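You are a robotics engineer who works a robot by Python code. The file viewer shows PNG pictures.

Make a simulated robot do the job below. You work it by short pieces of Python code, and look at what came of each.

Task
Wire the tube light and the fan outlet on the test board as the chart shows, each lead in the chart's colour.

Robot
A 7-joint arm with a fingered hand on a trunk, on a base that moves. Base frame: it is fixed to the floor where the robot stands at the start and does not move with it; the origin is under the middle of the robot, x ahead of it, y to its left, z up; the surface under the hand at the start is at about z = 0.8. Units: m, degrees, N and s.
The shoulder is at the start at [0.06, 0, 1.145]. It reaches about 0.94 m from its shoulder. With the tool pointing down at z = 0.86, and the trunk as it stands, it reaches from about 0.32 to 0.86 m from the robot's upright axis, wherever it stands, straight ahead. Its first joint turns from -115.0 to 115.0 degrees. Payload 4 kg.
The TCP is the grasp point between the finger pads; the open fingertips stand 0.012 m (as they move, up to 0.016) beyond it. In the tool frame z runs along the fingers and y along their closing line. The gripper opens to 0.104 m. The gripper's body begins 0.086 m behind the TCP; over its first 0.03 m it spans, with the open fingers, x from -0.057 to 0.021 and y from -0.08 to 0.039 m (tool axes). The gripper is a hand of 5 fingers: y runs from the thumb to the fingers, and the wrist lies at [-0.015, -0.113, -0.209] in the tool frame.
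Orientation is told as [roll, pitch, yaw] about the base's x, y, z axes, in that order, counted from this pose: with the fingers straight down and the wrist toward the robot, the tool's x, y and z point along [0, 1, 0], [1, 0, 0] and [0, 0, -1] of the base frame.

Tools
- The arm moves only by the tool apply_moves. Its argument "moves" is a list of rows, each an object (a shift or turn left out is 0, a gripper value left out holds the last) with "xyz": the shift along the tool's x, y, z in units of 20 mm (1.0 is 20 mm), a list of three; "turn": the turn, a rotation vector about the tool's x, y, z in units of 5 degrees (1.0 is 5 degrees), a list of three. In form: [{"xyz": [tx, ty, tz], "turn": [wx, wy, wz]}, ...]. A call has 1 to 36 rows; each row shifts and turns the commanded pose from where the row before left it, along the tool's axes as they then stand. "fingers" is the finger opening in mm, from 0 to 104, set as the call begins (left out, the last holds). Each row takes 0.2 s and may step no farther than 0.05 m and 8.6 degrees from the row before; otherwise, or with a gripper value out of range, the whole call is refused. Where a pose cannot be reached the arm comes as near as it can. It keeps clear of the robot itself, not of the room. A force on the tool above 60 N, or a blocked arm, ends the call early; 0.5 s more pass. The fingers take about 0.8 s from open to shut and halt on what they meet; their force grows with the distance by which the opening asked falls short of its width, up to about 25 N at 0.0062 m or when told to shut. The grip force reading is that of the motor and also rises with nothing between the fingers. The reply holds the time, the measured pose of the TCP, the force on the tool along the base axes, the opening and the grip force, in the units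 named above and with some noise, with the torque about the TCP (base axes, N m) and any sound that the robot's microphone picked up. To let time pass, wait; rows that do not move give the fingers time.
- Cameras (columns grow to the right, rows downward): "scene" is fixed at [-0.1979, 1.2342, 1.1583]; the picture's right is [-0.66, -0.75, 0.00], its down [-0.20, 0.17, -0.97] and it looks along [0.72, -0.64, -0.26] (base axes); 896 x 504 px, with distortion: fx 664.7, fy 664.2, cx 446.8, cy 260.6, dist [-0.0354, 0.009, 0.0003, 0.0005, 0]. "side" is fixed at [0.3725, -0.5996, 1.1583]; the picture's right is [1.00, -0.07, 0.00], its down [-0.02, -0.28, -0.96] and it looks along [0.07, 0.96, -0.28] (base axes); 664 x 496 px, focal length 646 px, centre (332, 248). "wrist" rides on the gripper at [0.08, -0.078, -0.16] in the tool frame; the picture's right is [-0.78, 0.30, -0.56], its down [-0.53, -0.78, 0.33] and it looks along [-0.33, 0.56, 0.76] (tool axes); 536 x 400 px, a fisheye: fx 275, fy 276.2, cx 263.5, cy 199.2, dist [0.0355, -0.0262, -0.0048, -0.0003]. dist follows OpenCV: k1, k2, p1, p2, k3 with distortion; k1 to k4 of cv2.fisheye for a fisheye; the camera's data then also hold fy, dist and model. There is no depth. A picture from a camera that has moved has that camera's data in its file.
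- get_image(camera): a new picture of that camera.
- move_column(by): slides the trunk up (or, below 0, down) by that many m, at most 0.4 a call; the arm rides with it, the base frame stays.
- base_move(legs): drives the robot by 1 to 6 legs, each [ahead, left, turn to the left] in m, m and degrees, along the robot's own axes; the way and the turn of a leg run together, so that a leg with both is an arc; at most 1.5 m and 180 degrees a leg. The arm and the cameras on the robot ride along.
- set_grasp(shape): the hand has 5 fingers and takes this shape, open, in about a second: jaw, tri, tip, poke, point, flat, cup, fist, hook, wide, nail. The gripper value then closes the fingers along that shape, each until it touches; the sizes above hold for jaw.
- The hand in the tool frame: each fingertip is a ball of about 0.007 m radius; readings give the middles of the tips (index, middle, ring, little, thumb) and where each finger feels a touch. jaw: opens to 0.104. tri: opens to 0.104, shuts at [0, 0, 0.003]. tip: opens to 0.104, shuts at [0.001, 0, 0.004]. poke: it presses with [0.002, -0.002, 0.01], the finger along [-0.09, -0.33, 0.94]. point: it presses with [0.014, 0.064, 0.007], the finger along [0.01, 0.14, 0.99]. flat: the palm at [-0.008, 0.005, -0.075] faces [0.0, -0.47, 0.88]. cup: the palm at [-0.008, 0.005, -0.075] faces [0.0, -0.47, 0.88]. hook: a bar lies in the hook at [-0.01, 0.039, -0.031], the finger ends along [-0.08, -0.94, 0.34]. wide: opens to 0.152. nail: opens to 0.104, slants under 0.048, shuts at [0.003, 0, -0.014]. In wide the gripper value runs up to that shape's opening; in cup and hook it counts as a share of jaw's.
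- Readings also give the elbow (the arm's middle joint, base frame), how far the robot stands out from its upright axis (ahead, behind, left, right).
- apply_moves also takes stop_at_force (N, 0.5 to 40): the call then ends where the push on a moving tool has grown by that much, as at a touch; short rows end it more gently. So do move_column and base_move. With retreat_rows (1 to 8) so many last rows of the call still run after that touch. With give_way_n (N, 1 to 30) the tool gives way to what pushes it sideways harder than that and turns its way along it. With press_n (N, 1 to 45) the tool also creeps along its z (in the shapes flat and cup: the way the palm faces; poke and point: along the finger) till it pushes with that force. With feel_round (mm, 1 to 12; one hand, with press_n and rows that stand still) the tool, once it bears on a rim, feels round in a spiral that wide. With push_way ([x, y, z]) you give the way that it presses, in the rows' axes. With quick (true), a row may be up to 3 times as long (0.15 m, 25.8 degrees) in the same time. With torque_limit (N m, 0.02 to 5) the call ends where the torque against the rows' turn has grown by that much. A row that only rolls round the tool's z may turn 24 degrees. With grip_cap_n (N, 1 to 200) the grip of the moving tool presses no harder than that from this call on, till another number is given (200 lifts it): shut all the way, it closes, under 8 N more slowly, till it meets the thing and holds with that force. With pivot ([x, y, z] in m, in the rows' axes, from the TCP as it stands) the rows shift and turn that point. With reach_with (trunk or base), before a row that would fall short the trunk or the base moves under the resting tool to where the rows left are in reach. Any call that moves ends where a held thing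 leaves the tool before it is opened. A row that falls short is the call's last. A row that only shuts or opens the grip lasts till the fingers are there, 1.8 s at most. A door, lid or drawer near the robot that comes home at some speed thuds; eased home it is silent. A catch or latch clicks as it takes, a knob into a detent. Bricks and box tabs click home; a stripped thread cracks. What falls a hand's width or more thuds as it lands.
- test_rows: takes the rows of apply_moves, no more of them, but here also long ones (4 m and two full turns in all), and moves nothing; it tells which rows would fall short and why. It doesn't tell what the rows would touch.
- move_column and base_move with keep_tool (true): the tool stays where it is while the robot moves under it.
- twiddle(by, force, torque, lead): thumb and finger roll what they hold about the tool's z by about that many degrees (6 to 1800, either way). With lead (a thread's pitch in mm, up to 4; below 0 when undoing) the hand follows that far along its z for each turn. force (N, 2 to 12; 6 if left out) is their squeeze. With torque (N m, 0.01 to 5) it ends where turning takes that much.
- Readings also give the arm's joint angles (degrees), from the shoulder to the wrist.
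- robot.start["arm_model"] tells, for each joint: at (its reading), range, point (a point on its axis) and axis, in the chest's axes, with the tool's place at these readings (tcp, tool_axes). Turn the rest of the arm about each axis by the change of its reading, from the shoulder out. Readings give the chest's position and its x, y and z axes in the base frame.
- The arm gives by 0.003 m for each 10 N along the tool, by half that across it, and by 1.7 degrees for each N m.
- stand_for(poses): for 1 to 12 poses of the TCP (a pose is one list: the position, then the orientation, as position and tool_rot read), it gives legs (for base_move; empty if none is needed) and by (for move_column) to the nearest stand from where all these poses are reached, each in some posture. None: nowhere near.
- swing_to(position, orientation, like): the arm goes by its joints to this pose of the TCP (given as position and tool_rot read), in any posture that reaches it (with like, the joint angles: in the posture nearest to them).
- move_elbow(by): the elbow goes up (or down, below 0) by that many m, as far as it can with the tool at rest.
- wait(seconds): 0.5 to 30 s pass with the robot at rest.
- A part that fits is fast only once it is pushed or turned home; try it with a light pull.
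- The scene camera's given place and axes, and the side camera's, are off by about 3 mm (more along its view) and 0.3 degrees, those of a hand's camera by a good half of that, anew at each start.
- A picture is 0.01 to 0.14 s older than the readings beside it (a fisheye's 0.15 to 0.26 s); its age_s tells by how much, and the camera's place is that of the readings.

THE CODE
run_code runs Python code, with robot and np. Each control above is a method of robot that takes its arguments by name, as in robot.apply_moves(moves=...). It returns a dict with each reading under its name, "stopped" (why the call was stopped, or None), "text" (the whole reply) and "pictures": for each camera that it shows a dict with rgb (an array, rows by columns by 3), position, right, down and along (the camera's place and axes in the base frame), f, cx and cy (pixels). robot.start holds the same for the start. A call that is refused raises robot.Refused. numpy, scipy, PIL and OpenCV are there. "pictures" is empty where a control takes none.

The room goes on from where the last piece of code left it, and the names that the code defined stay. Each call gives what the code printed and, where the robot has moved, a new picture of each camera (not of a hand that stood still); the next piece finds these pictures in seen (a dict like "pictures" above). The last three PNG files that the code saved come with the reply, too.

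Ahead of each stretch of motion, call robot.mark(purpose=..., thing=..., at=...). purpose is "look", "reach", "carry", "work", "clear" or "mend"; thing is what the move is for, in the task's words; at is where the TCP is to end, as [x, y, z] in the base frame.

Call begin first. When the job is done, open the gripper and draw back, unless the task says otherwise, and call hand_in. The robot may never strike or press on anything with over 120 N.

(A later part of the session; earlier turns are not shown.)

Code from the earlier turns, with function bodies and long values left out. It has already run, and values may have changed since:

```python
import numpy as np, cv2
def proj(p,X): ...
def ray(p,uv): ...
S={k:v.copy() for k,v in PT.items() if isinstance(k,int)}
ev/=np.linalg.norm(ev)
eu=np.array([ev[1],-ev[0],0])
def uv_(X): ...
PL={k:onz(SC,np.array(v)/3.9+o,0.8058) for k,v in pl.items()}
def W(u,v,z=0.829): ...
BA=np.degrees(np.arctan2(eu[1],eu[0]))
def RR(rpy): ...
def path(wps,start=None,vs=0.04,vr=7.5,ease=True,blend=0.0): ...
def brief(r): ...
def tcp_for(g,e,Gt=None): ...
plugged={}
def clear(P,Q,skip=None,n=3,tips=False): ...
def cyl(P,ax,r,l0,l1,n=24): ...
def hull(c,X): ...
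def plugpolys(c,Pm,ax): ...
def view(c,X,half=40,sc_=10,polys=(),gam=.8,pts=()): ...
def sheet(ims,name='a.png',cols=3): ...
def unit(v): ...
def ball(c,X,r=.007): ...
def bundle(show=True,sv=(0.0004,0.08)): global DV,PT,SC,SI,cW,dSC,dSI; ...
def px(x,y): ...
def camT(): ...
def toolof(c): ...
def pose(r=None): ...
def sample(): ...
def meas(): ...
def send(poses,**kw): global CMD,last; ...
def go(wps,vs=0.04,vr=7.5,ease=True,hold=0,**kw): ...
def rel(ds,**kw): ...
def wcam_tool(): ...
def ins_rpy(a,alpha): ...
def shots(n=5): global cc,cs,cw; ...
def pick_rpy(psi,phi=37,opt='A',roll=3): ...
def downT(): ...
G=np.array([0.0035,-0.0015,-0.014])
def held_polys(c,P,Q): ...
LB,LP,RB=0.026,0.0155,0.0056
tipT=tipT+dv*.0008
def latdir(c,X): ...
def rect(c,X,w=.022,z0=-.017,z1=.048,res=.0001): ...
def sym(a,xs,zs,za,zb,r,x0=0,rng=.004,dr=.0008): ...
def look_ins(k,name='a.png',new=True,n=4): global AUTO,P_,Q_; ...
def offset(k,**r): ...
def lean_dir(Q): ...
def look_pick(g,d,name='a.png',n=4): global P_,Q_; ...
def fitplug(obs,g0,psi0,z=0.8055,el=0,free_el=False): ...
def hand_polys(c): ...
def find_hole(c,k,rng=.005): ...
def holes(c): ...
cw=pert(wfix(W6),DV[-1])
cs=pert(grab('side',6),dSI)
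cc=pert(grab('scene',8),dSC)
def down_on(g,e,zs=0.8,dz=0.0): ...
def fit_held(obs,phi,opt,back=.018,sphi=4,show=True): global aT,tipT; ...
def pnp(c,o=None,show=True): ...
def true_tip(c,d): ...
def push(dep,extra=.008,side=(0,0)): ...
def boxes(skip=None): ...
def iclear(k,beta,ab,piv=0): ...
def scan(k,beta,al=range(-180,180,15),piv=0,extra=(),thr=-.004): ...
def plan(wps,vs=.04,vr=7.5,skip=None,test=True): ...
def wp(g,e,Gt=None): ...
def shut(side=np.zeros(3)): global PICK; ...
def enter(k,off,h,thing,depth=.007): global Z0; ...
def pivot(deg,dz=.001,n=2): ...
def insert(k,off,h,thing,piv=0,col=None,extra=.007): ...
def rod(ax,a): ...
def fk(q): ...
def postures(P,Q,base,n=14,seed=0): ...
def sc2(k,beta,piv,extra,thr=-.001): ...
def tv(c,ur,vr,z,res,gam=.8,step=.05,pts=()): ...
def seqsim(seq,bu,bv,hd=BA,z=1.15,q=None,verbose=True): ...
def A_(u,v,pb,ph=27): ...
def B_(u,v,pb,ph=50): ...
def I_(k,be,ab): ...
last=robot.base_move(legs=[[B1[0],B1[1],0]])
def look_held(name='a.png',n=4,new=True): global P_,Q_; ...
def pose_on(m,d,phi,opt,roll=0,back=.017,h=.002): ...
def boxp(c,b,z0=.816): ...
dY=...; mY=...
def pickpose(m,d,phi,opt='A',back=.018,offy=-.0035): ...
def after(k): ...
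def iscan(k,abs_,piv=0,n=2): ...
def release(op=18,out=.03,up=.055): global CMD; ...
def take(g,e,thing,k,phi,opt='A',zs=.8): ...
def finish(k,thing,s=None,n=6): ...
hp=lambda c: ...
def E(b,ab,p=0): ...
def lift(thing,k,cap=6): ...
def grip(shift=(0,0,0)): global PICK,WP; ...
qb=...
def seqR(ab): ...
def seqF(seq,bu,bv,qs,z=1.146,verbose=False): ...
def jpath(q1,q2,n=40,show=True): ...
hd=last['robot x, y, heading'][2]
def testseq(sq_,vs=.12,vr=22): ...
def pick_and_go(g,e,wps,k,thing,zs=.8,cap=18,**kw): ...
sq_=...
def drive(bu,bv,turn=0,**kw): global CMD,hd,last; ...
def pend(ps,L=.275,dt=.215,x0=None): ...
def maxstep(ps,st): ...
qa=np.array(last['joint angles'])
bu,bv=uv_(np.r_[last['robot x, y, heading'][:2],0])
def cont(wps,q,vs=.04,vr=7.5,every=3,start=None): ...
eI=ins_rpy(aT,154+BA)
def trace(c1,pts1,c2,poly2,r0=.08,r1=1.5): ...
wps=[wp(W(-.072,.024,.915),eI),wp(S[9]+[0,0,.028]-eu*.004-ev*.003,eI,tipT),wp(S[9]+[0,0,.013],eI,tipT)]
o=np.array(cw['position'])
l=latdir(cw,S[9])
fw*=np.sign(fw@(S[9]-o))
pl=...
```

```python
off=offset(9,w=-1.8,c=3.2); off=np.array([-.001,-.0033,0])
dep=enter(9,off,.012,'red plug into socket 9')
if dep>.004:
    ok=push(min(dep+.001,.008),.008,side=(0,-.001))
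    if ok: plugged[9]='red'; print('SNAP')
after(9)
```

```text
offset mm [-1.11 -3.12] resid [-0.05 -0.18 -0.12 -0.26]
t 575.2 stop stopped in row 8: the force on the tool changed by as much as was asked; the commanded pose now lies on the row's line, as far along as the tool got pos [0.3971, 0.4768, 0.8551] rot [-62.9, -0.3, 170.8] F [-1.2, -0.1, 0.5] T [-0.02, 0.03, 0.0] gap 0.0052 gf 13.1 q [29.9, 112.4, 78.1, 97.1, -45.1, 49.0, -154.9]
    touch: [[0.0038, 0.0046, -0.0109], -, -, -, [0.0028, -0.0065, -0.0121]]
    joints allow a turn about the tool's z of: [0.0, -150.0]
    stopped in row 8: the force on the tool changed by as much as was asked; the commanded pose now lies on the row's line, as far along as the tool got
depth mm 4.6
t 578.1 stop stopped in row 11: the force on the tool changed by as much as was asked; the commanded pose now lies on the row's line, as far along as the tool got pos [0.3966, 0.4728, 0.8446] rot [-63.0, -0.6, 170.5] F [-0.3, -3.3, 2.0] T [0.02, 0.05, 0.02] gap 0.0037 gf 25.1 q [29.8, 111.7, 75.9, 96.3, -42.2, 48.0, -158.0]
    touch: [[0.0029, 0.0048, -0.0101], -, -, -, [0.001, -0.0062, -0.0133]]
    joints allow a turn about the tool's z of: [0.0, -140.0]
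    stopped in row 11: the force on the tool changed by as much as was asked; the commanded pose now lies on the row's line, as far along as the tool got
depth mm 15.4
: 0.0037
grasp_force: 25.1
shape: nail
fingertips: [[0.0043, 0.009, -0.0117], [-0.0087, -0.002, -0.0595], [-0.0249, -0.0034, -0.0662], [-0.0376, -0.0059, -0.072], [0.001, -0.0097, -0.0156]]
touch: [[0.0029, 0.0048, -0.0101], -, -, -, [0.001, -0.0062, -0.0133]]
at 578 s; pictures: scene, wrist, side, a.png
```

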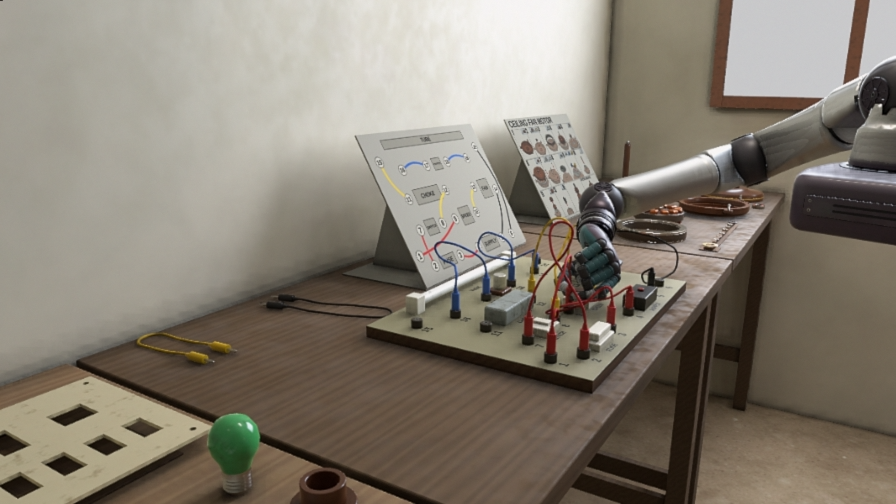

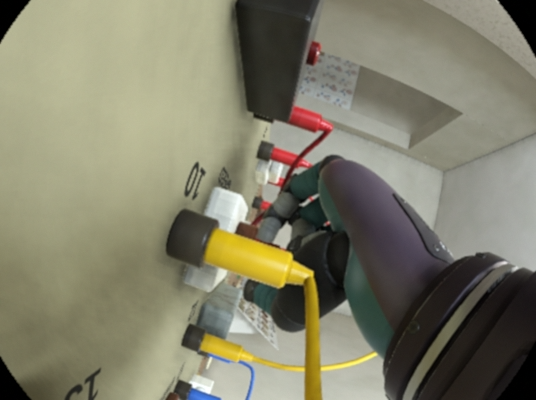

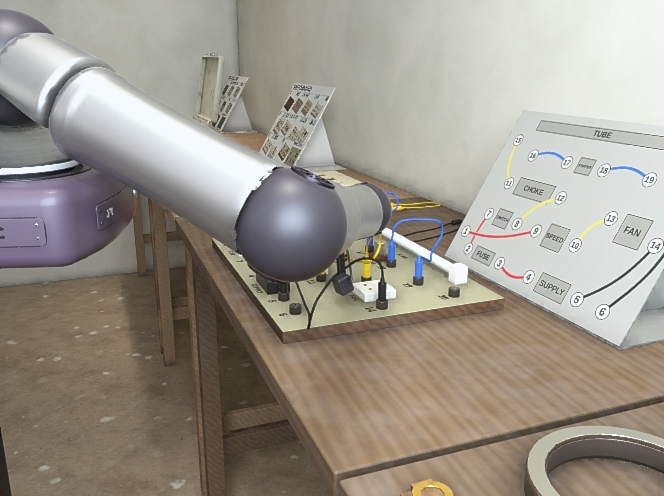

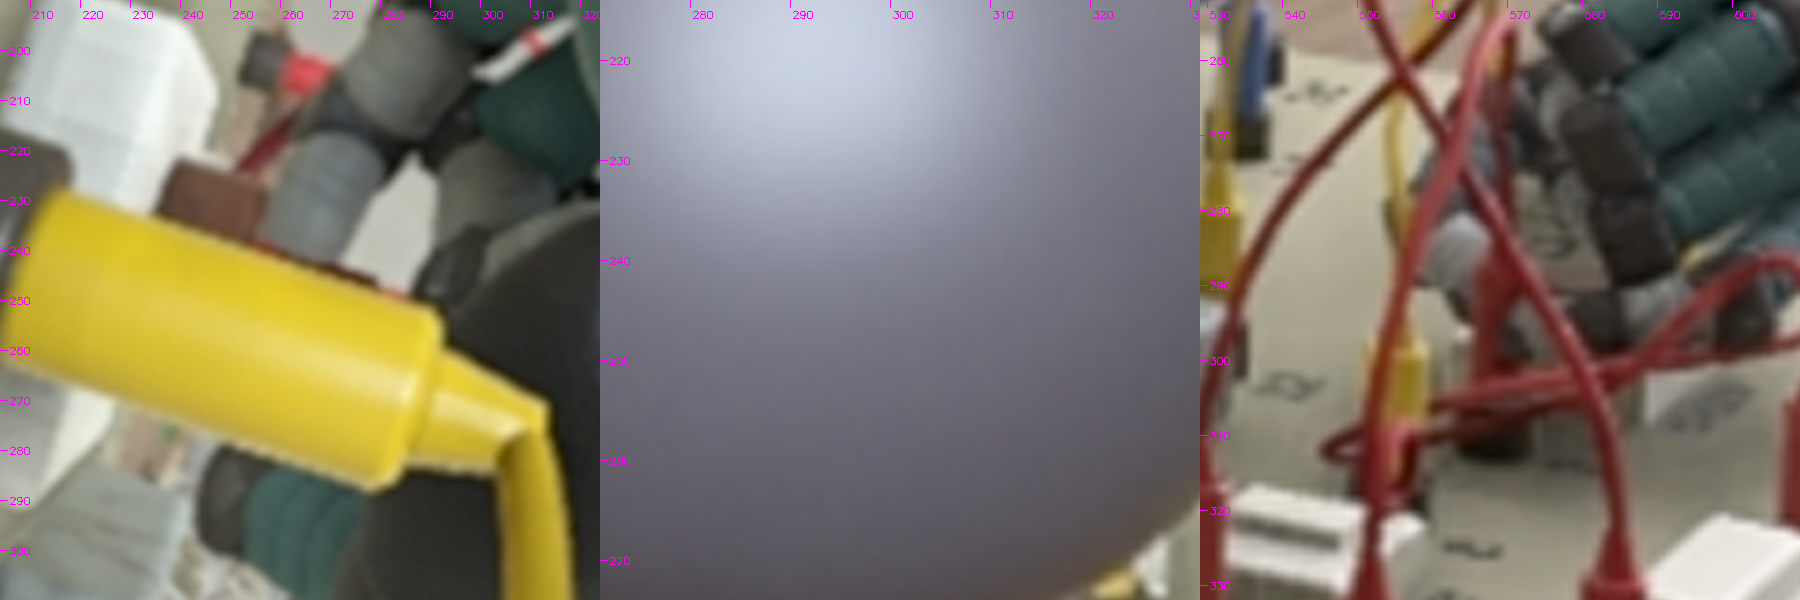

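```python
print(clear(*meas(),9,4))
finish(9,'red',s=np.array([-.0002,-.0018]),n=5)
shots(2); P_,Q_=meas()
sheet([view(cc,S[9]+[0,0,.012],18,17),view(cw,S[9]+[0,0,.02],60,5)],'a.png'); print(last['text'].split('\njoint angles')[0].split('finger_gap')[1])
```

```text
[(0.0074, 'idxMCP', 'p4'), (0.0104, 'thIP', 'speed'), (0.0106, 'cam', 'board'), (0.0107, 'thCMC', 'p10')]
t 579.6 stop None pos [0.3959, 0.4718, 0.84] rot [-63.1, -0.7, 170.6] F [-0.5, 1.5, 14.6] T [-0.11, 0.13, 0.0] gap 0.0029 gf 24.6 q [29.8, 111.6, 74.9, 95.8, -40.9, 47.7, -159.7]
    touch: [[0.0032, 0.0048, -0.0097], -, -, -, [0.0001, -0.006, -0.0117]]
    joints allow a turn about the tool's z of: [0.0, -140.0]
    heard: snap
    off cmd mm [-0.6  0.4  4.2] deg [ 0.22 -0.   -0.01]
depth mm 20.2
SNAP
: 0.0029
grasp_force: 24.6
shape: nail
fingertips: [[0.0026, 0.0093, -0.0121], [-0.0087, -0.002, -0.0595], [-0.0249, -0.0034, -0.0662], [-0.0376, -0.0059, -0.072], [0.0001, -0.0102, -0.016]]
touch: [[0.0032, 0.0048, -0.0097], -, -, -, [0.0001, -0.006, -0.0117]]
at 580 s; pictures: scene, wrist, side, a.png
```

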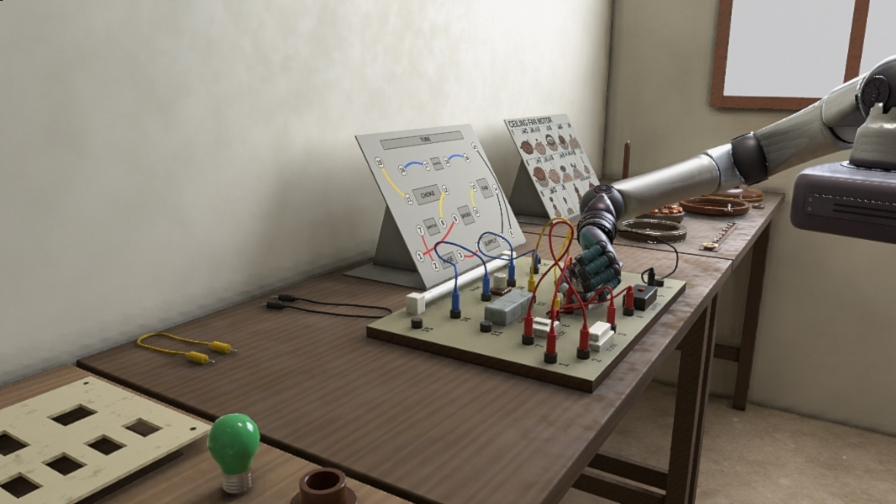

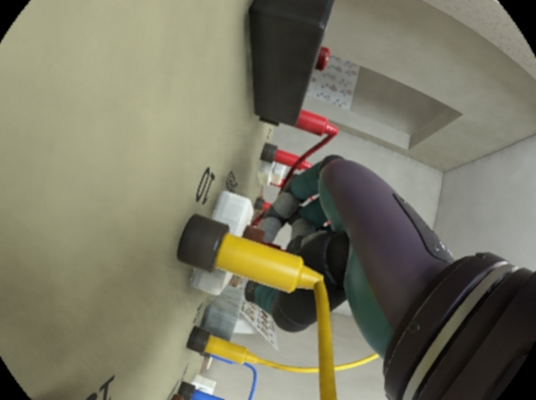

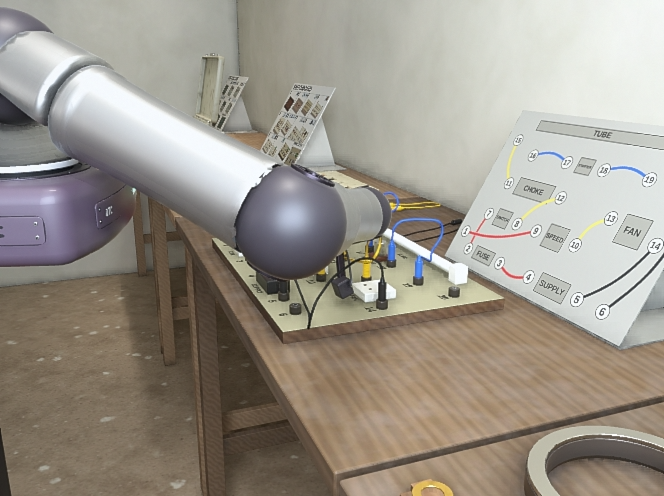

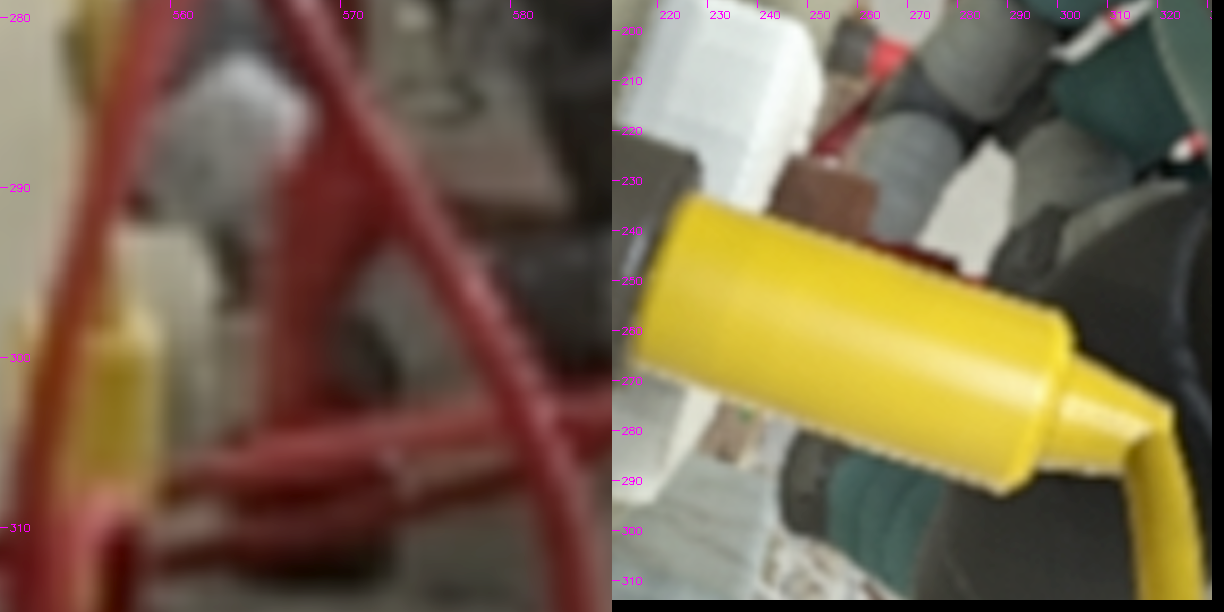

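```python
r=release(18,.012,.15)
shots(1); shots(2)
mY=PL['Y2a'][1:].mean(0); dY=unit(PL['Y2a'][0]-PL['Y2a'][2]); print(uv_(mY),np.degrees(np.arctan2(dY[1],dY[0]))-BA)
sheet([view(cc,mY,25,12,plugpolys(cc,mY,dY)),view(cc,W(-.08,.06,.88),70,4.3),view(cs,W(-.08,.06,.88),65,4.6)],'a.png')
qa=np.array(last['joint angles'])
gY,eY=pickpose(mY,dY,-30,'A',back=.014); print(uv_(gY),eY,clear(tcp_for(gY,eY),RR(eY)))
mK=PL['K1b'][1:].mean(0); dK=unit(PL['K1b'][0]-PL['K1b'][2]); print(uv_(mK),uv_(PL['K1a'][1:].mean(0)))
gK,eK=pickpose(mK,dK,27,'A'); print(eK,clear(tcp_for(gK,eK),RR(eK)))
qb=seqsim([('up',W(.1,-.09,1.06),E(-30,93))],bu,bv,hd=hd,q=qa)
sq_=[('pick',gY,eY),('drag',W(.10,.39,.83),eY),('re',W(.10,.39,.8085),E(27,93)),('15',)+I_(15,-63,35),('pick2',W(.24,.34,.8085),E(27,-45)),('11',)+I_(11,-63,0),('K1',gK,eK)]
for z_ in (1.146,1.03):
    print(z_); seqsim(sq_,-.497,.27,hd=hd,z=z_,q=qb)
```

```text
Traceback (most recent call last):
  File "code236", line 1, in <module>
    r=release(18,.012,.15)
  File "code129", line 5, in release
    return rel([[0,0,d+.0005],[0,0,.002],L*.004+[0,0,.004],L*out*.28+[0,0,up*.2],L*out*.35+[0,0,up*.36],L*(out*.37-.004)+[0,0,up*.33]],fingers=op)
  File "code18", line 19, in rel
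    def rel(ds,**kw): return send([(CMD[0]+c,CMD[1]) for c in np.cumsum(np.array(ds,float),0)],**kw)
                             ~~~~^^^^^^^^^^^^^^^^^^^^^^^^^^^^^^^^^^^^^^^^^^^^^^^^^^^^^^^^^^^^^^^^^^^
  File "code18", line 9, in send
    last=robot.apply_moves(moves=rows[i:i+36],**kw); i+=36
Refused: row 5 steps farther than a row can; nothing moved
at 580 s; pictures: scene, wrist, side
```

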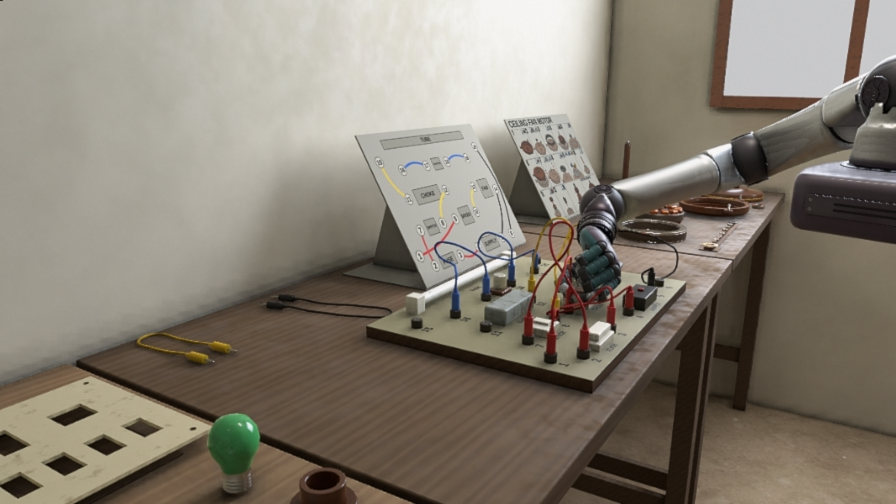

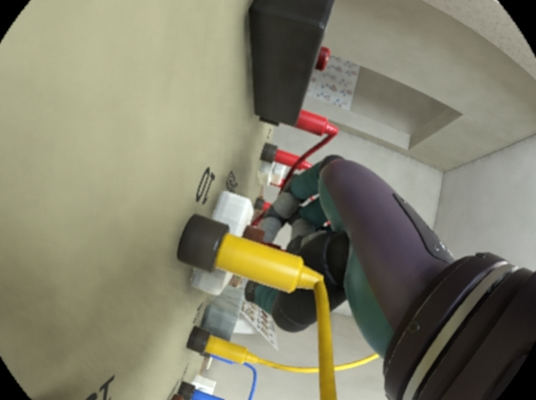

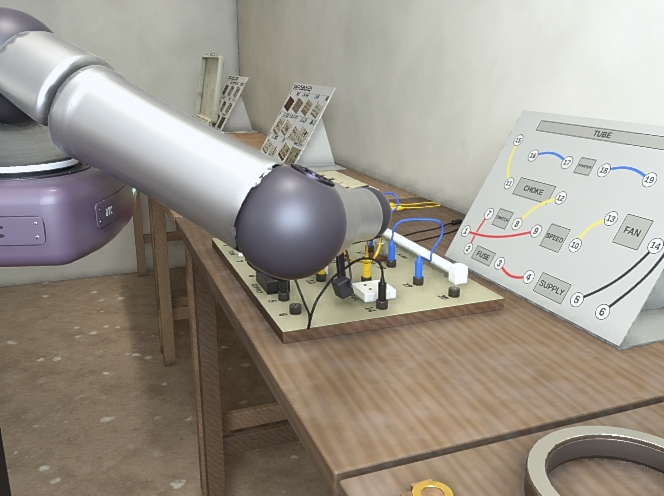

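```python
r=release(18,.014,.125)
shots(1); shots(2)
mY=PL['Y2a'][1:].mean(0); dY=unit(PL['Y2a'][0]-PL['Y2a'][2]); print(uv_(mY),np.degrees(np.arctan2(dY[1],dY[0]))-BA)
sheet([view(cc,mY,25,12,plugpolys(cc,mY,dY)),view(cc,W(-.08,.06,.88),70,4.3),view(cw,W(-.06,.04,.86),110,2.7)],'a.png')
qa=np.array(last['joint angles'])
gY,eY=pickpose(mY,dY,-30,'A',back=.014); print(uv_(gY),eY,clear(tcp_for(gY,eY),RR(eY)))
mK=PL['K1b'][1:].mean(0); dK=unit(PL['K1b'][0]-PL['K1b'][2]); print(uv_(mK),uv_(PL['K1a'][1:].mean(0)))
gK,eK=pickpose(mK,dK,27,'A'); print(eK,clear(tcp_for(gK,eK),RR(eK)))
qb=seqsim([('up',W(.1,-.09,1.06),E(-30,93))],bu,bv,hd=hd,q=qa)
sq_=[('pick',gY,eY),('drag',W(.10,.39,.83),eY),('re',W(.10,.39,.8085),E(27,93)),('15',)+I_(15,-63,35),('pick2',W(.24,.34,.8085),E(27,-45)),('11',)+I_(11,-63,0),('K1',gK,eK)]
for z_ in (1.146,1.03):
    print(z_); seqsim(sq_,-.497,.27,hd=hd,z=z_,q=qb)
```

```text
t 582.1 stop None pos [0.3922, 0.4588, 0.957] rot [-63.0, -0.5, 170.7] F [-0.1, 0.2, 0.1] T [-0.02, -0.03, 0.01] gap 0.019 gf 0.1 q [32.7, 99.3, 83.0, 105.7, -35.5, 48.0, -148.7]
    joints allow a turn about the tool's z of: [30.0, -160.0]
    off cmd mm [-2.6  0.6 -0.1] deg [-0.   -0.14  0.11]
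[0.3062 0.3874] -176.31420179588326
[0.3074 0.384 ] [-30, 0, np.float64(110.49583220086686)] [(0.0017, 'ttip', 'table'), (0.0814, 'litPIP', 'wall'), (0.0828, 'cam', 'board')]
[0.3733 0.2199] [0.3853 0.1825]
[27, 0, np.float64(-51.65295022290803)] [(0.0017, 'ttip', 'table'), (0.0393, 'idxDIP', 'wall'), (0.1049, 'flange', 'board')]
up [ 26.  56.  69.  92. -24.  31. -86.] margin 28 err 0.000 elbow [-0.24 -0.41] 1.35
1.146
pick [  -9.  100.   69.   17.  -26.   51. -117.] margin 15 err 0.000 elbow [-0.1   0.21] 1.08
drag [ 19.  79.  53.  92. -32.  11. -95.] margin 32 err 0.000 elbow [-0.16  0.06] 1.22
re [ -6.  95.  51.  31. -15.  85. -79.] margin 29 err 0.000 elbow [-0.1   0.19] 1.12
15 [-11.  63.   9. 109.  18. -63. -84.] margin 40 err 0.000 elbow [-0.13  0.23] 1.31
pick2 [ -9.  75.  28.  73.  61. -33. -27.] margin 45 err 0.000 elbow [-0.1   0.21] 1.23
11 [-24.  62.   5. 111.  63. -69. -82.] margin 41 err 0.000 elbow [-0.13  0.29] 1.31
K1 [-15.  96.  25.  18. 106. -43. -67.] margin 16 err 0.000 elbow [-0.09  0.25] 1.11
1.03
pick [  -3.   87.   65.   31.  -27.   51. -106.] margin 29 err 0.000 elbow [-0.1   0.18] 1.05
drag [ 22.  65.  61.  96. -29.  19. -89.] margin 41 err 0.000 elbow [-0.19  0.06] 1.18
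re [ -2.  82.  53.  42. -13.  87. -72.] margin 28 err 0.000 elbow [-0.1   0.17] 1.08
15 [-22.  42.  -3. 117.  23. -48. -79.] margin 35 err 0.000 elbow [-0.21  0.28] 1.29
pick2 [-38.  58. -19.  80. 130.  -7. -60.] margin 34 err 0.000 elbow [-0.17  0.36] 1.22
11 [-45.  44. -19. 118.  75. -50. -89.] margin 34 err 0.000 elbow [-0.23  0.37] 1.28
K1 [-20.  79.  -5.  32. 143. -40. -74.] margin 21 err 0.000 elbow [-0.1   0.28] 1.1
at 582 s; pictures: scene, wrist, side, a.png
```

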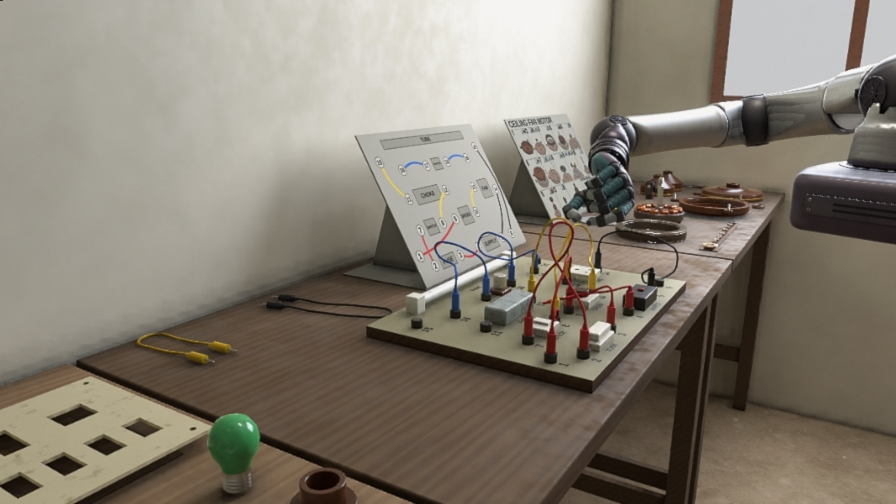

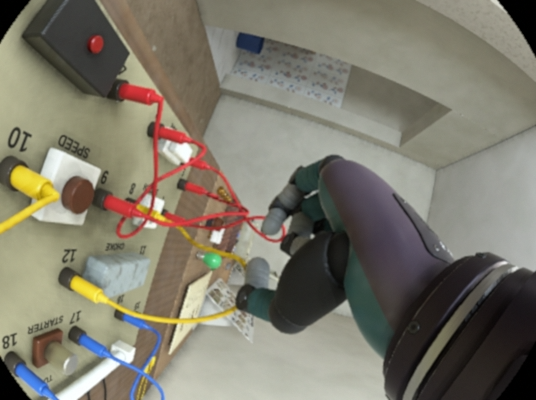

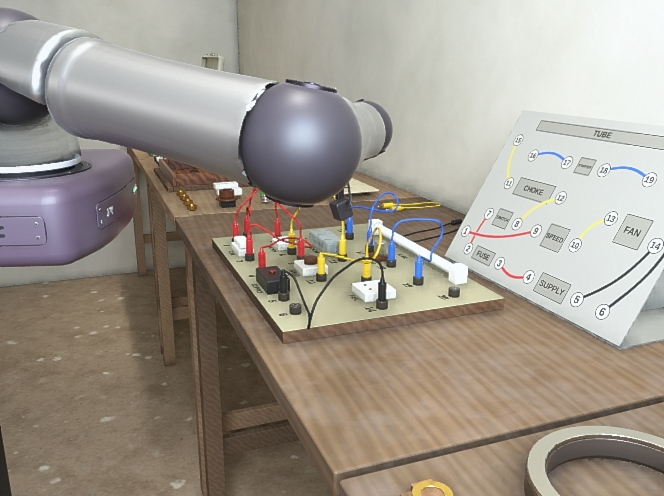

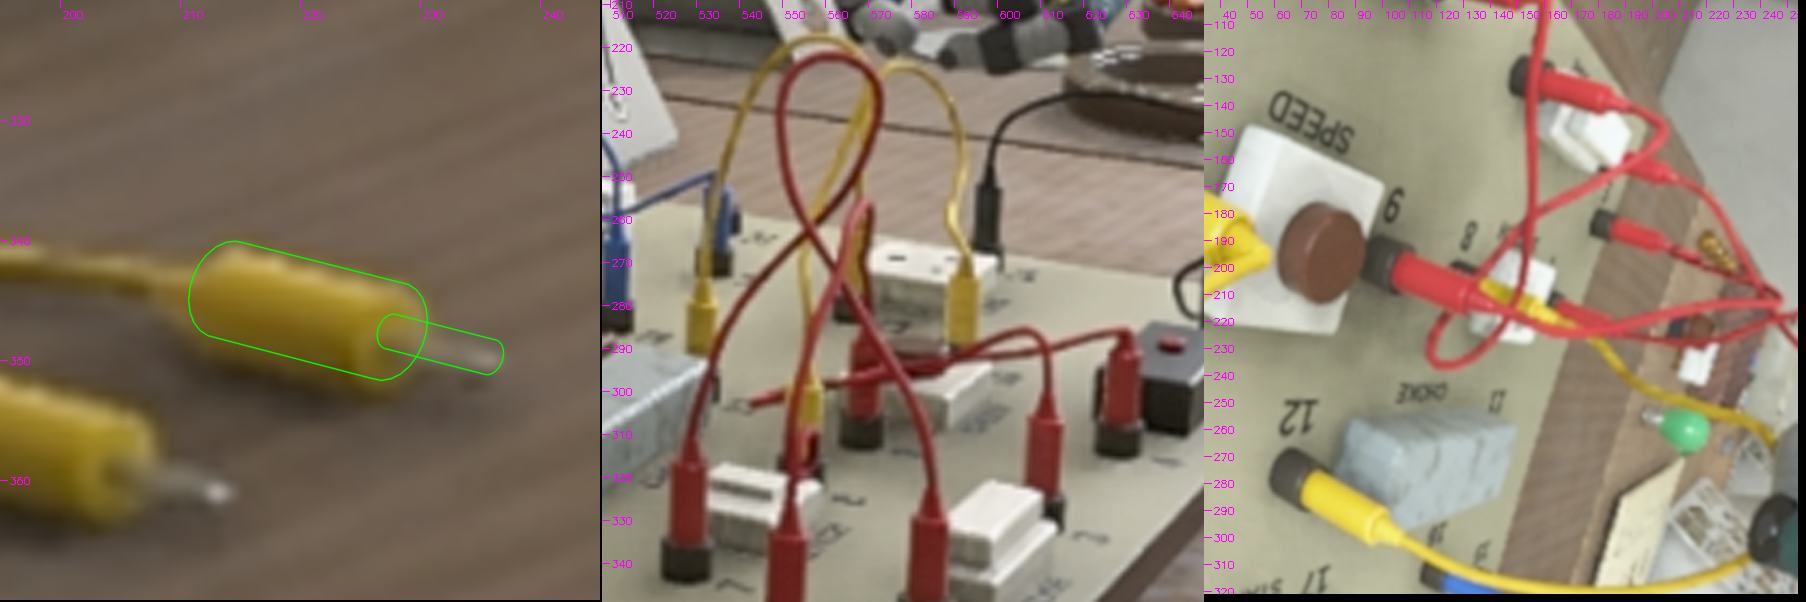

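```python
wps=[wp(W(-.04,-.005,1.03),E(-55,142)),wp(W(.09,-.085,1.06),E(-30,94))]
if plan(wps,vr=8):
    robot.mark(purpose='reach',thing='yellow lead, first plug',at=list(tcp_for(gY,eY)))
    go(wps,vr=8)
    drive(-.497,.27)
    if not last['stopped']:
        last=robot.move_column(by=-.09); brief(last); CMD=list(meas())
        wps=[wp(gY+[0,0,.09]-eu*.07,eY),wp(gY+[0,0,.034],eY)]
        if plan(wps):
            go(wps); shots(1); look_pick(mY,dY)
```

```text
sim q [  34.   77.   86.  108.  -31.   37. -122.] err 0.0000 margin 27 elbow [ 0.38 -0.08  1.23] wrist [0.47 0.25 1.18]
sim q [ 31.  60.  78. 101. -26.  31. -97.] err 0.0000 margin 45 elbow [ 0.35 -0.05  1.32] wrist [0.5  0.25 1.23]
sim q [ 26.  55.  70.  94. -24.  31. -85.] err 0.0000 margin 54 elbow [ 0.35 -0.02  1.35] wrist [0.53 0.26 1.24]
11 rows; clearance (0.1416, 'itip', 'p9')
every row is in reach
t 585.5 stop None pos [0.578, 0.399, 1.0517] rot [-30.0, -0.1, 110.6] F [-0.7, 0.0, -0.1] T [-0.01, 0.05, 0.0] gap 0.019 gf 0.2 q [26.6, 54.3, 70.4, 94.5, -23.3, 30.7, -85.5]
    joints allow a turn about the tool's z of: [360.0, -140.0]
    off cmd mm [-0.3  0.1  1.3] deg [ 0.05  0.04 -0.21]
t 588.6 stop None pos [0.4594, 0.853, 1.0513] rot [-30.0, -0.1, 110.5] F [0.5, 0.1, -0.2] T [0.01, 0.01, 0.02] gap 0.019 gf 0.1 q [26.6, 54.3, 70.4, 94.5, -23.3, 30.7, -85.5]
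base [-0.4927  0.2671] 0.4
t 590.1 stop None pos [0.4587, 0.8526, 0.9607] rot [-30.0, -0.1, 110.3] F [-0.2, -0.4, -0.1] T [0.01, -0.01, 0.01] gap 0.019 gf 0.2 q [26.7, 54.2, 70.4, 94.5, -23.2, 30.7, -85.5]
sim q [ 16.  66.  65.  76. -26.  36. -91.] err 0.0000 margin 61 elbow [0.28 0.48 1.2 ] wrist [0.49 0.74 1.11]
sim q [   4.   80.   64.   48.  -27.   45. -100.] err 0.0001 margin 46 elbow [0.31 0.54 1.12] wrist [0.58 0.76 1.05]
sim q [  -2.   86.   65.   34.  -27.   50. -105.] err 0.0001 margin 32 elbow [0.32 0.58 1.08] wrist [0.6  0.77 1.02]
8 rows; clearance (0.0357, 'ttip', 'table')
every row is in reach
t 592.2 stop None pos [0.6503, 0.9122, 0.8318] rot [-29.9, -0.1, 110.5] F [1.0, -0.3, 0.4] T [0.03, 0.0, 0.01] gap 0.019 gf 0.0 q [-1.8, 85.4, 64.6, 35.2, -26.1, 49.6, -104.9]
    joints allow a turn about the tool's z of: [190.0, -20.0]
    off cmd mm [ 0.4  1.5 -1.3] deg [ 0.09  0.11 -0.04]
at 592 s; pictures: scene, wrist, side, a.png
```

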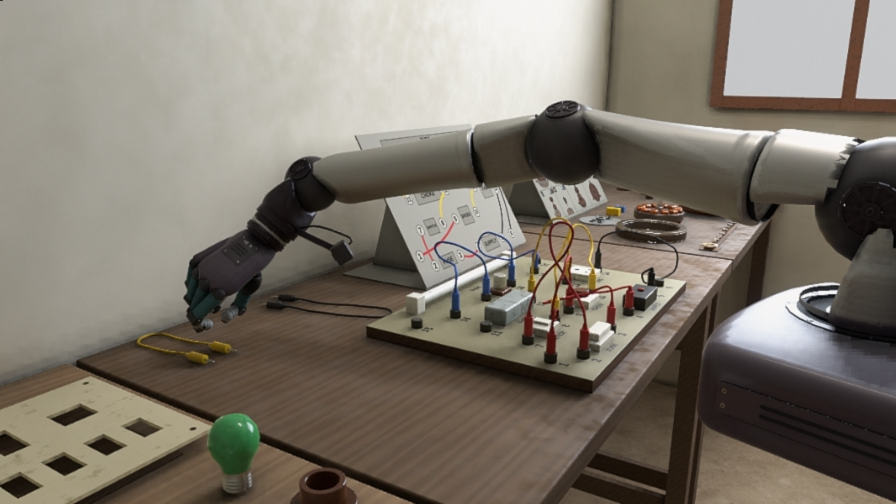

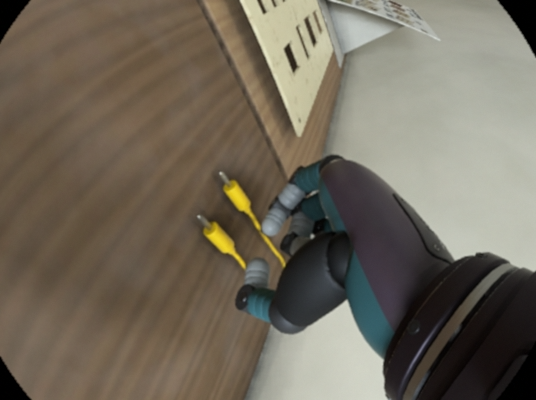

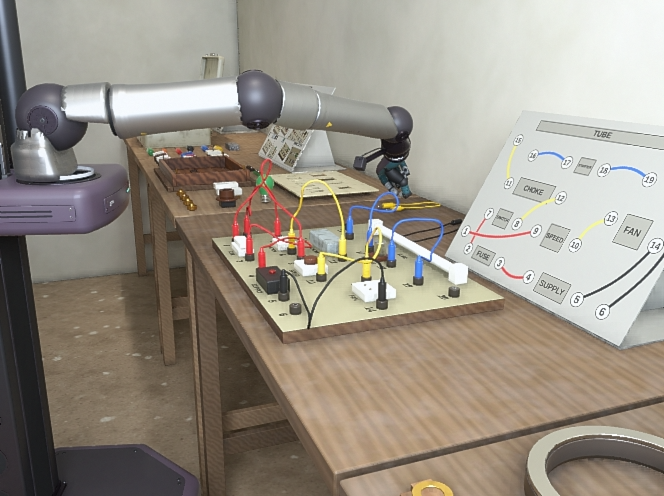

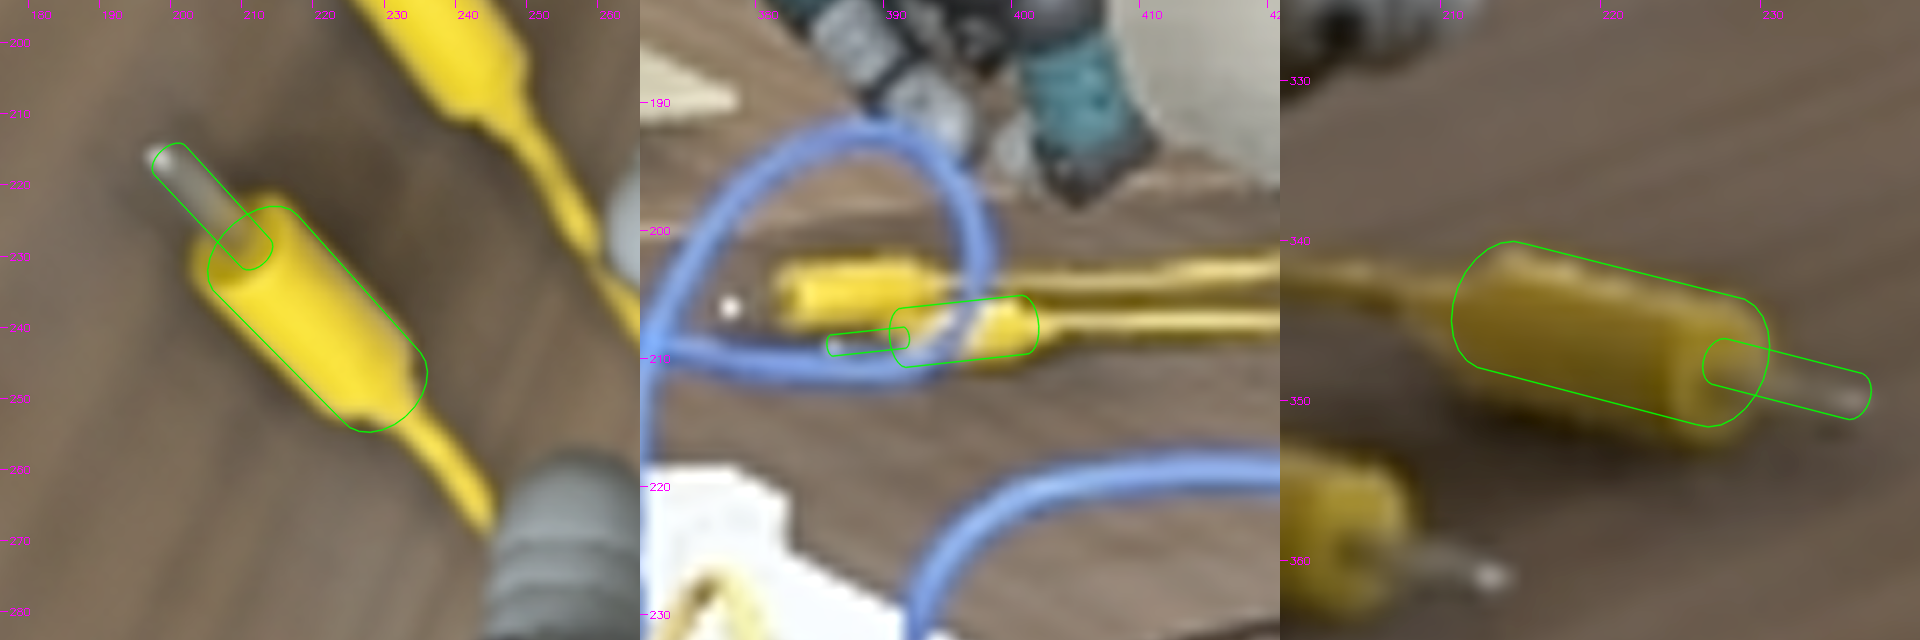

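```python
m,d,psi=fitplug([(cw,'t',(198.6,215.6)),(cw,'f',(209.3,227.3)),(cw,'b',(227.5,247)),(cc,'t',(236,350)),(cc,'f',(227.6,348)),(cs,'t',(385.8,209))],mY,-160)
g,e=pickpose(m,d,-30,'A',back=.011,offy=-.007); yv=RR(e)[:,1]; g[2]=.8085
g2=W(.105,.385,.8085)
wps=[wp(g+[0,0,.02]-eu*.04,e),wp(g2+[0,0,.018]+eu*.03,e),wp(g2+[0,0,.008],e),wp(g2+[0,0,.0005],e)]
if plan([wp(g,e)]+wps):
    go([wp(g+yv*.004+[0,0,.02],e),wp(g+yv*.004+[0,0,.007],e),wp(g+yv*.0005+[0,0,.002],e),wp(g,e)],vs=.009)
    if np.linalg.norm(last['wrist_force'])<3.5:
        grip()
        if last['finger_gap']>.004:
            robot.mark(purpose='carry',thing='yellow lead, first plug',at=list(tcp_for(g2,e)))
            rel([[0,0,.004],[0,0,.007]])
            go(wps,vs=.025,fingers=0,grip_cap_n=12)
    shots(1); gN=meas()[0]+meas()[1]@G; look_pick(gN-d*.002-[0,0,.003],d)
```

```text
mid [0.6383 0.908  0.8053] [0.305  0.3877] psi -159.5 el -0.2 res [ 0.1 -0.5  1.4  0.9  1.   0.1  0.6  0.5  0.7  0.3 -0.6  0.3 -0.5 -0.3]
sim q [   9.   81.   62.   59.  -28.   37. -100.] err 0.0000 margin 33 elbow [0.31 0.52 1.12] wrist [0.55 0.75 1.01]
sim q [ 19.  70.  59.  90. -29.  20. -93.] err 0.0001 margin 62 elbow [0.28 0.46 1.18] wrist [0.44 0.72 1.  ]
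sim q [ 21.  70.  57.  96. -30.  15. -92.] err 0.0002 margin 56 elbow [0.28 0.45 1.18] wrist [0.41 0.71 0.99]
8 rows; clearance (0.0019, 'ttip', 'table')
every row is in reach
t 593.8 stop None pos [0.6472, 0.9066, 0.7982] rot [-30.0, -0.1, 110.4] F [-0.1, -1.1, -0.5] T [0.03, 0.0, 0.01] gap 0.019 gf 0.1 q [-0.9, 88.0, 64.2, 36.3, -26.0, 47.1, -107.0]
    joints allow a turn about the tool's z of: [200.0, -20.0]
    off cmd mm [ 0.4 -0.3  0. ] deg [ 0.1   0.03 -0.14]
t 595.0 stop None pos [0.6479, 0.907, 0.7972] rot [-30.0, -0.2, 110.4] F [0.6, 0.9, 2.6] T [-0.02, 0.05, 0.0] gap 0.0189 gf 0.0 q [-0.9, 88.2, 64.2, 36.3, -26.0, 46.9, -107.2]
    mean force: [0.31, 0.24, 0.9]
    touch: [[0.0064, 0.0125, -0.0068], -, -, -, -]
    joints allow a turn about the tool's z of: [200.0, -20.0]
t 596.6 stop None pos [0.648, 0.907, 0.7968] rot [-29.9, -0.2, 110.4] F [-1.5, -0.6, 2.6] T [0.01, -0.05, -0.02] gap 0.0097 gf 4.9 q [-1.1, 88.3, 64.3, 35.9, -26.0, 47.2, -107.2]
    mean force: [-0.43, 0.98, 3.04]
    touch: [[0.0036, 0.0062, -0.0101], -, -, -, [0.0025, -0.0057, -0.0146]]
    joints allow a turn about the tool's z of: [200.0, -20.0]
G at pick [0.6394 0.9011 0.8065] [0.0034, 0.0107, -0.0146] [0.0011, -0.0118, -0.016]
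t 597.6 stop None pos [0.6493, 0.906, 0.8066] rot [-29.9, -0.1, 110.4] F [0.8, 0.0, 0.5] T [0.0, -0.03, 0.01] gap 0.0078 gf 2.6 q [-1.0, 87.3, 64.1, 36.3, -25.9, 47.6, -106.6]
    touch: [[0.0029, 0.0044, -0.0113], -, -, -, [0.0035, -0.0056, -0.0137]]
    joints allow a turn about the tool's z of: [200.0, -20.0]
    off cmd mm [ 0.8 -0.2 -1.2] deg [-0.13 -0.01 -0.01]
t 600.3 stop None pos [0.4561, 0.8509, 0.798] rot [-30.0, 0.2, 110.8] F [0.4, -0.3, 0.6] T [0.02, 0.03, 0.01] gap 0.0077 gf 4.7 q [20.9, 69.6, 56.8, 96.1, -28.4, 15.0, -93.7]
    touch: [[0.0007, 0.0055, -0.01], -, -, -, [0.002, -0.007, -0.0117]]
    joints allow a turn about the tool's z of: [290.0, -160.0]
    off cmd mm [-0.7 -1.3 -1. ] deg [-0.1  -0.07  0.28]
at 600 s; pictures: scene, wrist, side, a.png
```

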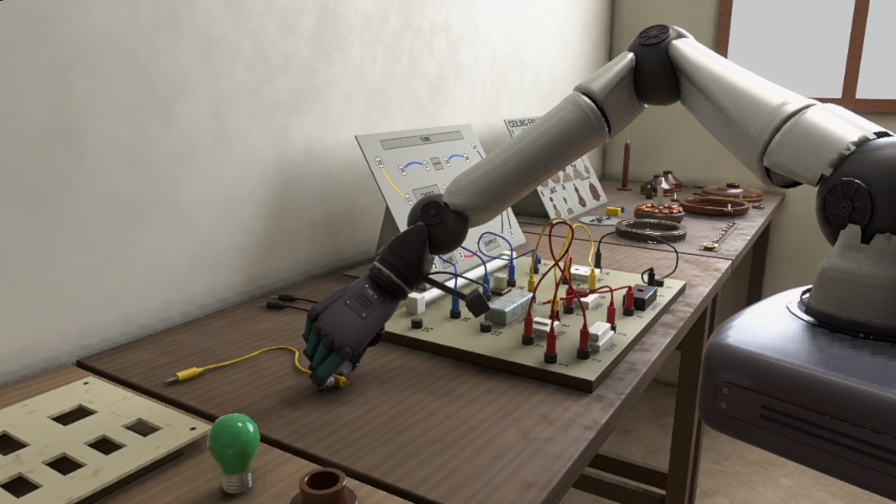

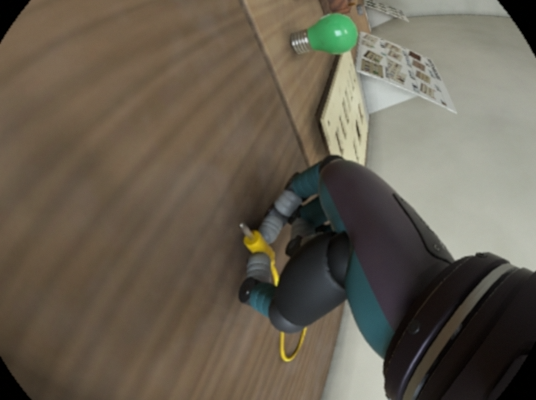

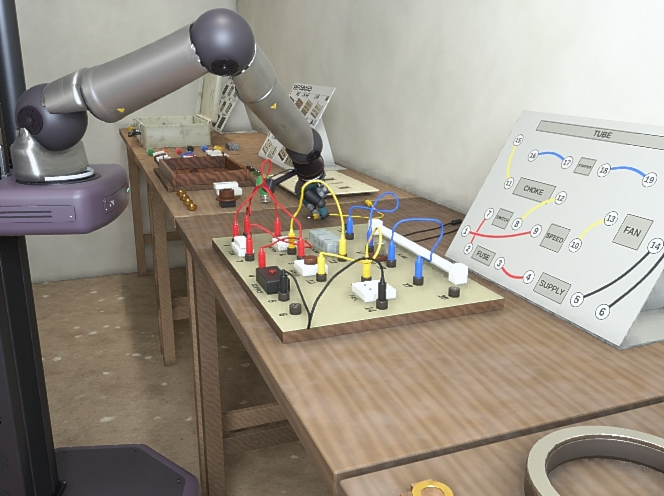

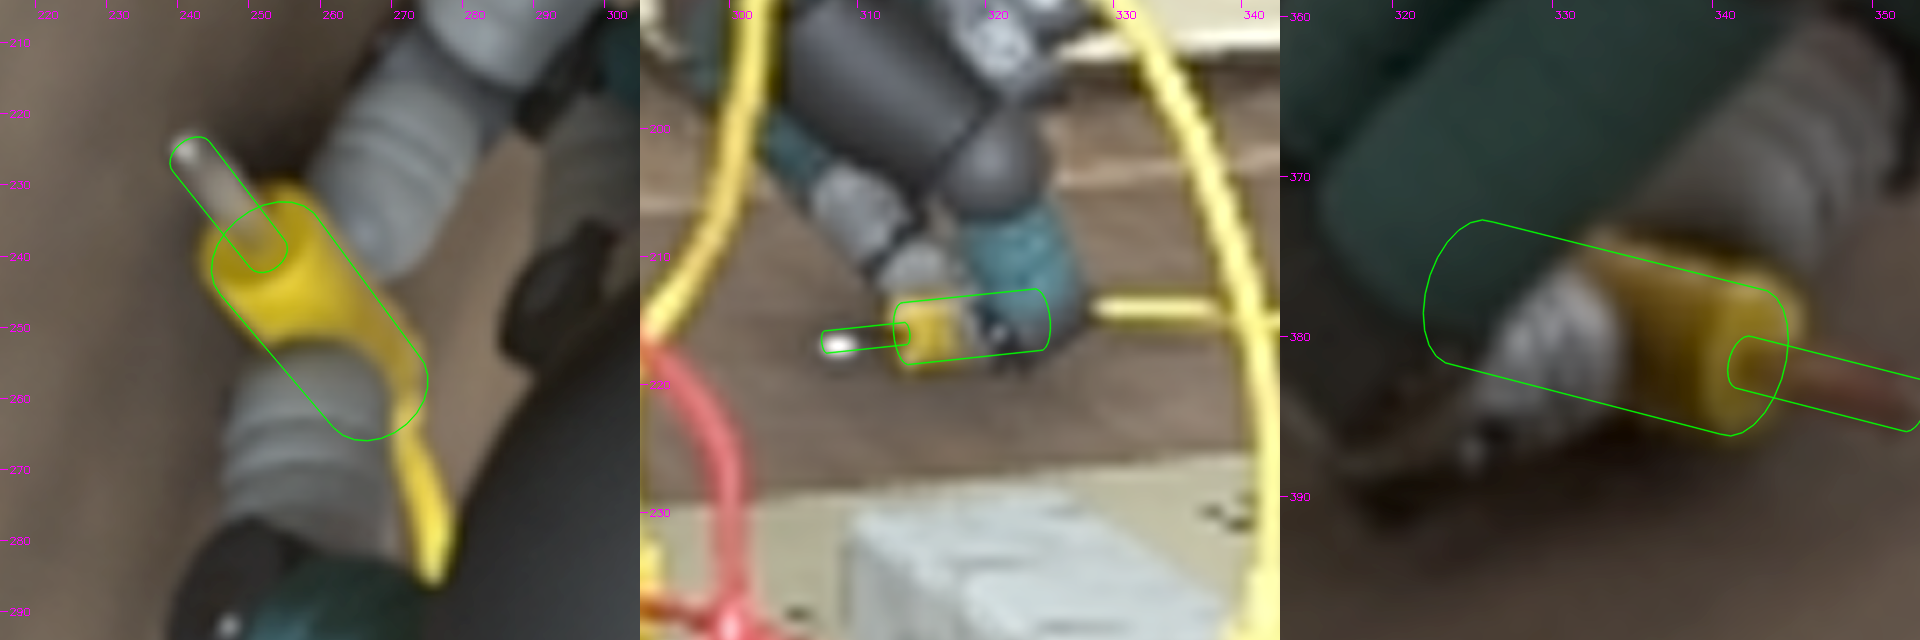

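```python
m=gN-d*.002; m[2]=.8055
g,e3=pickpose(m,d,27,'A',offy=0)
robot.mark(purpose='reach',thing='yellow lead, first plug',at=list(tcp_for(g,e3)))
st=tuple(CMD); ps=[st]*2+path([wp(gN+[0,0,.012],[-12,0,e[2]]),wp(g+[0,0,.02],e3)],start=st,vr=8,vs=.012)
send(ps,fingers=20)
shots(1); look_pick(m,d)
```

```text
t 603.7 stop None pos [0.4492, 0.8479, 0.8147] rot [27.1, 0.0, 110.6] F [-0.1, 0.3, -0.4] T [0.01, 0.02, -0.02] gap 0.0197 gf 0.1 q [-3.2, 82.7, 51.1, 40.0, -11.8, 88.4, -73.6]
    joints allow a turn about the tool's z of: [190.0, -20.0]
    off cmd mm [-0.3 -0.9  0.7] deg [-0.03  0.06  0.  ]
at 604 s; pictures: scene, wrist, side, a.png
```

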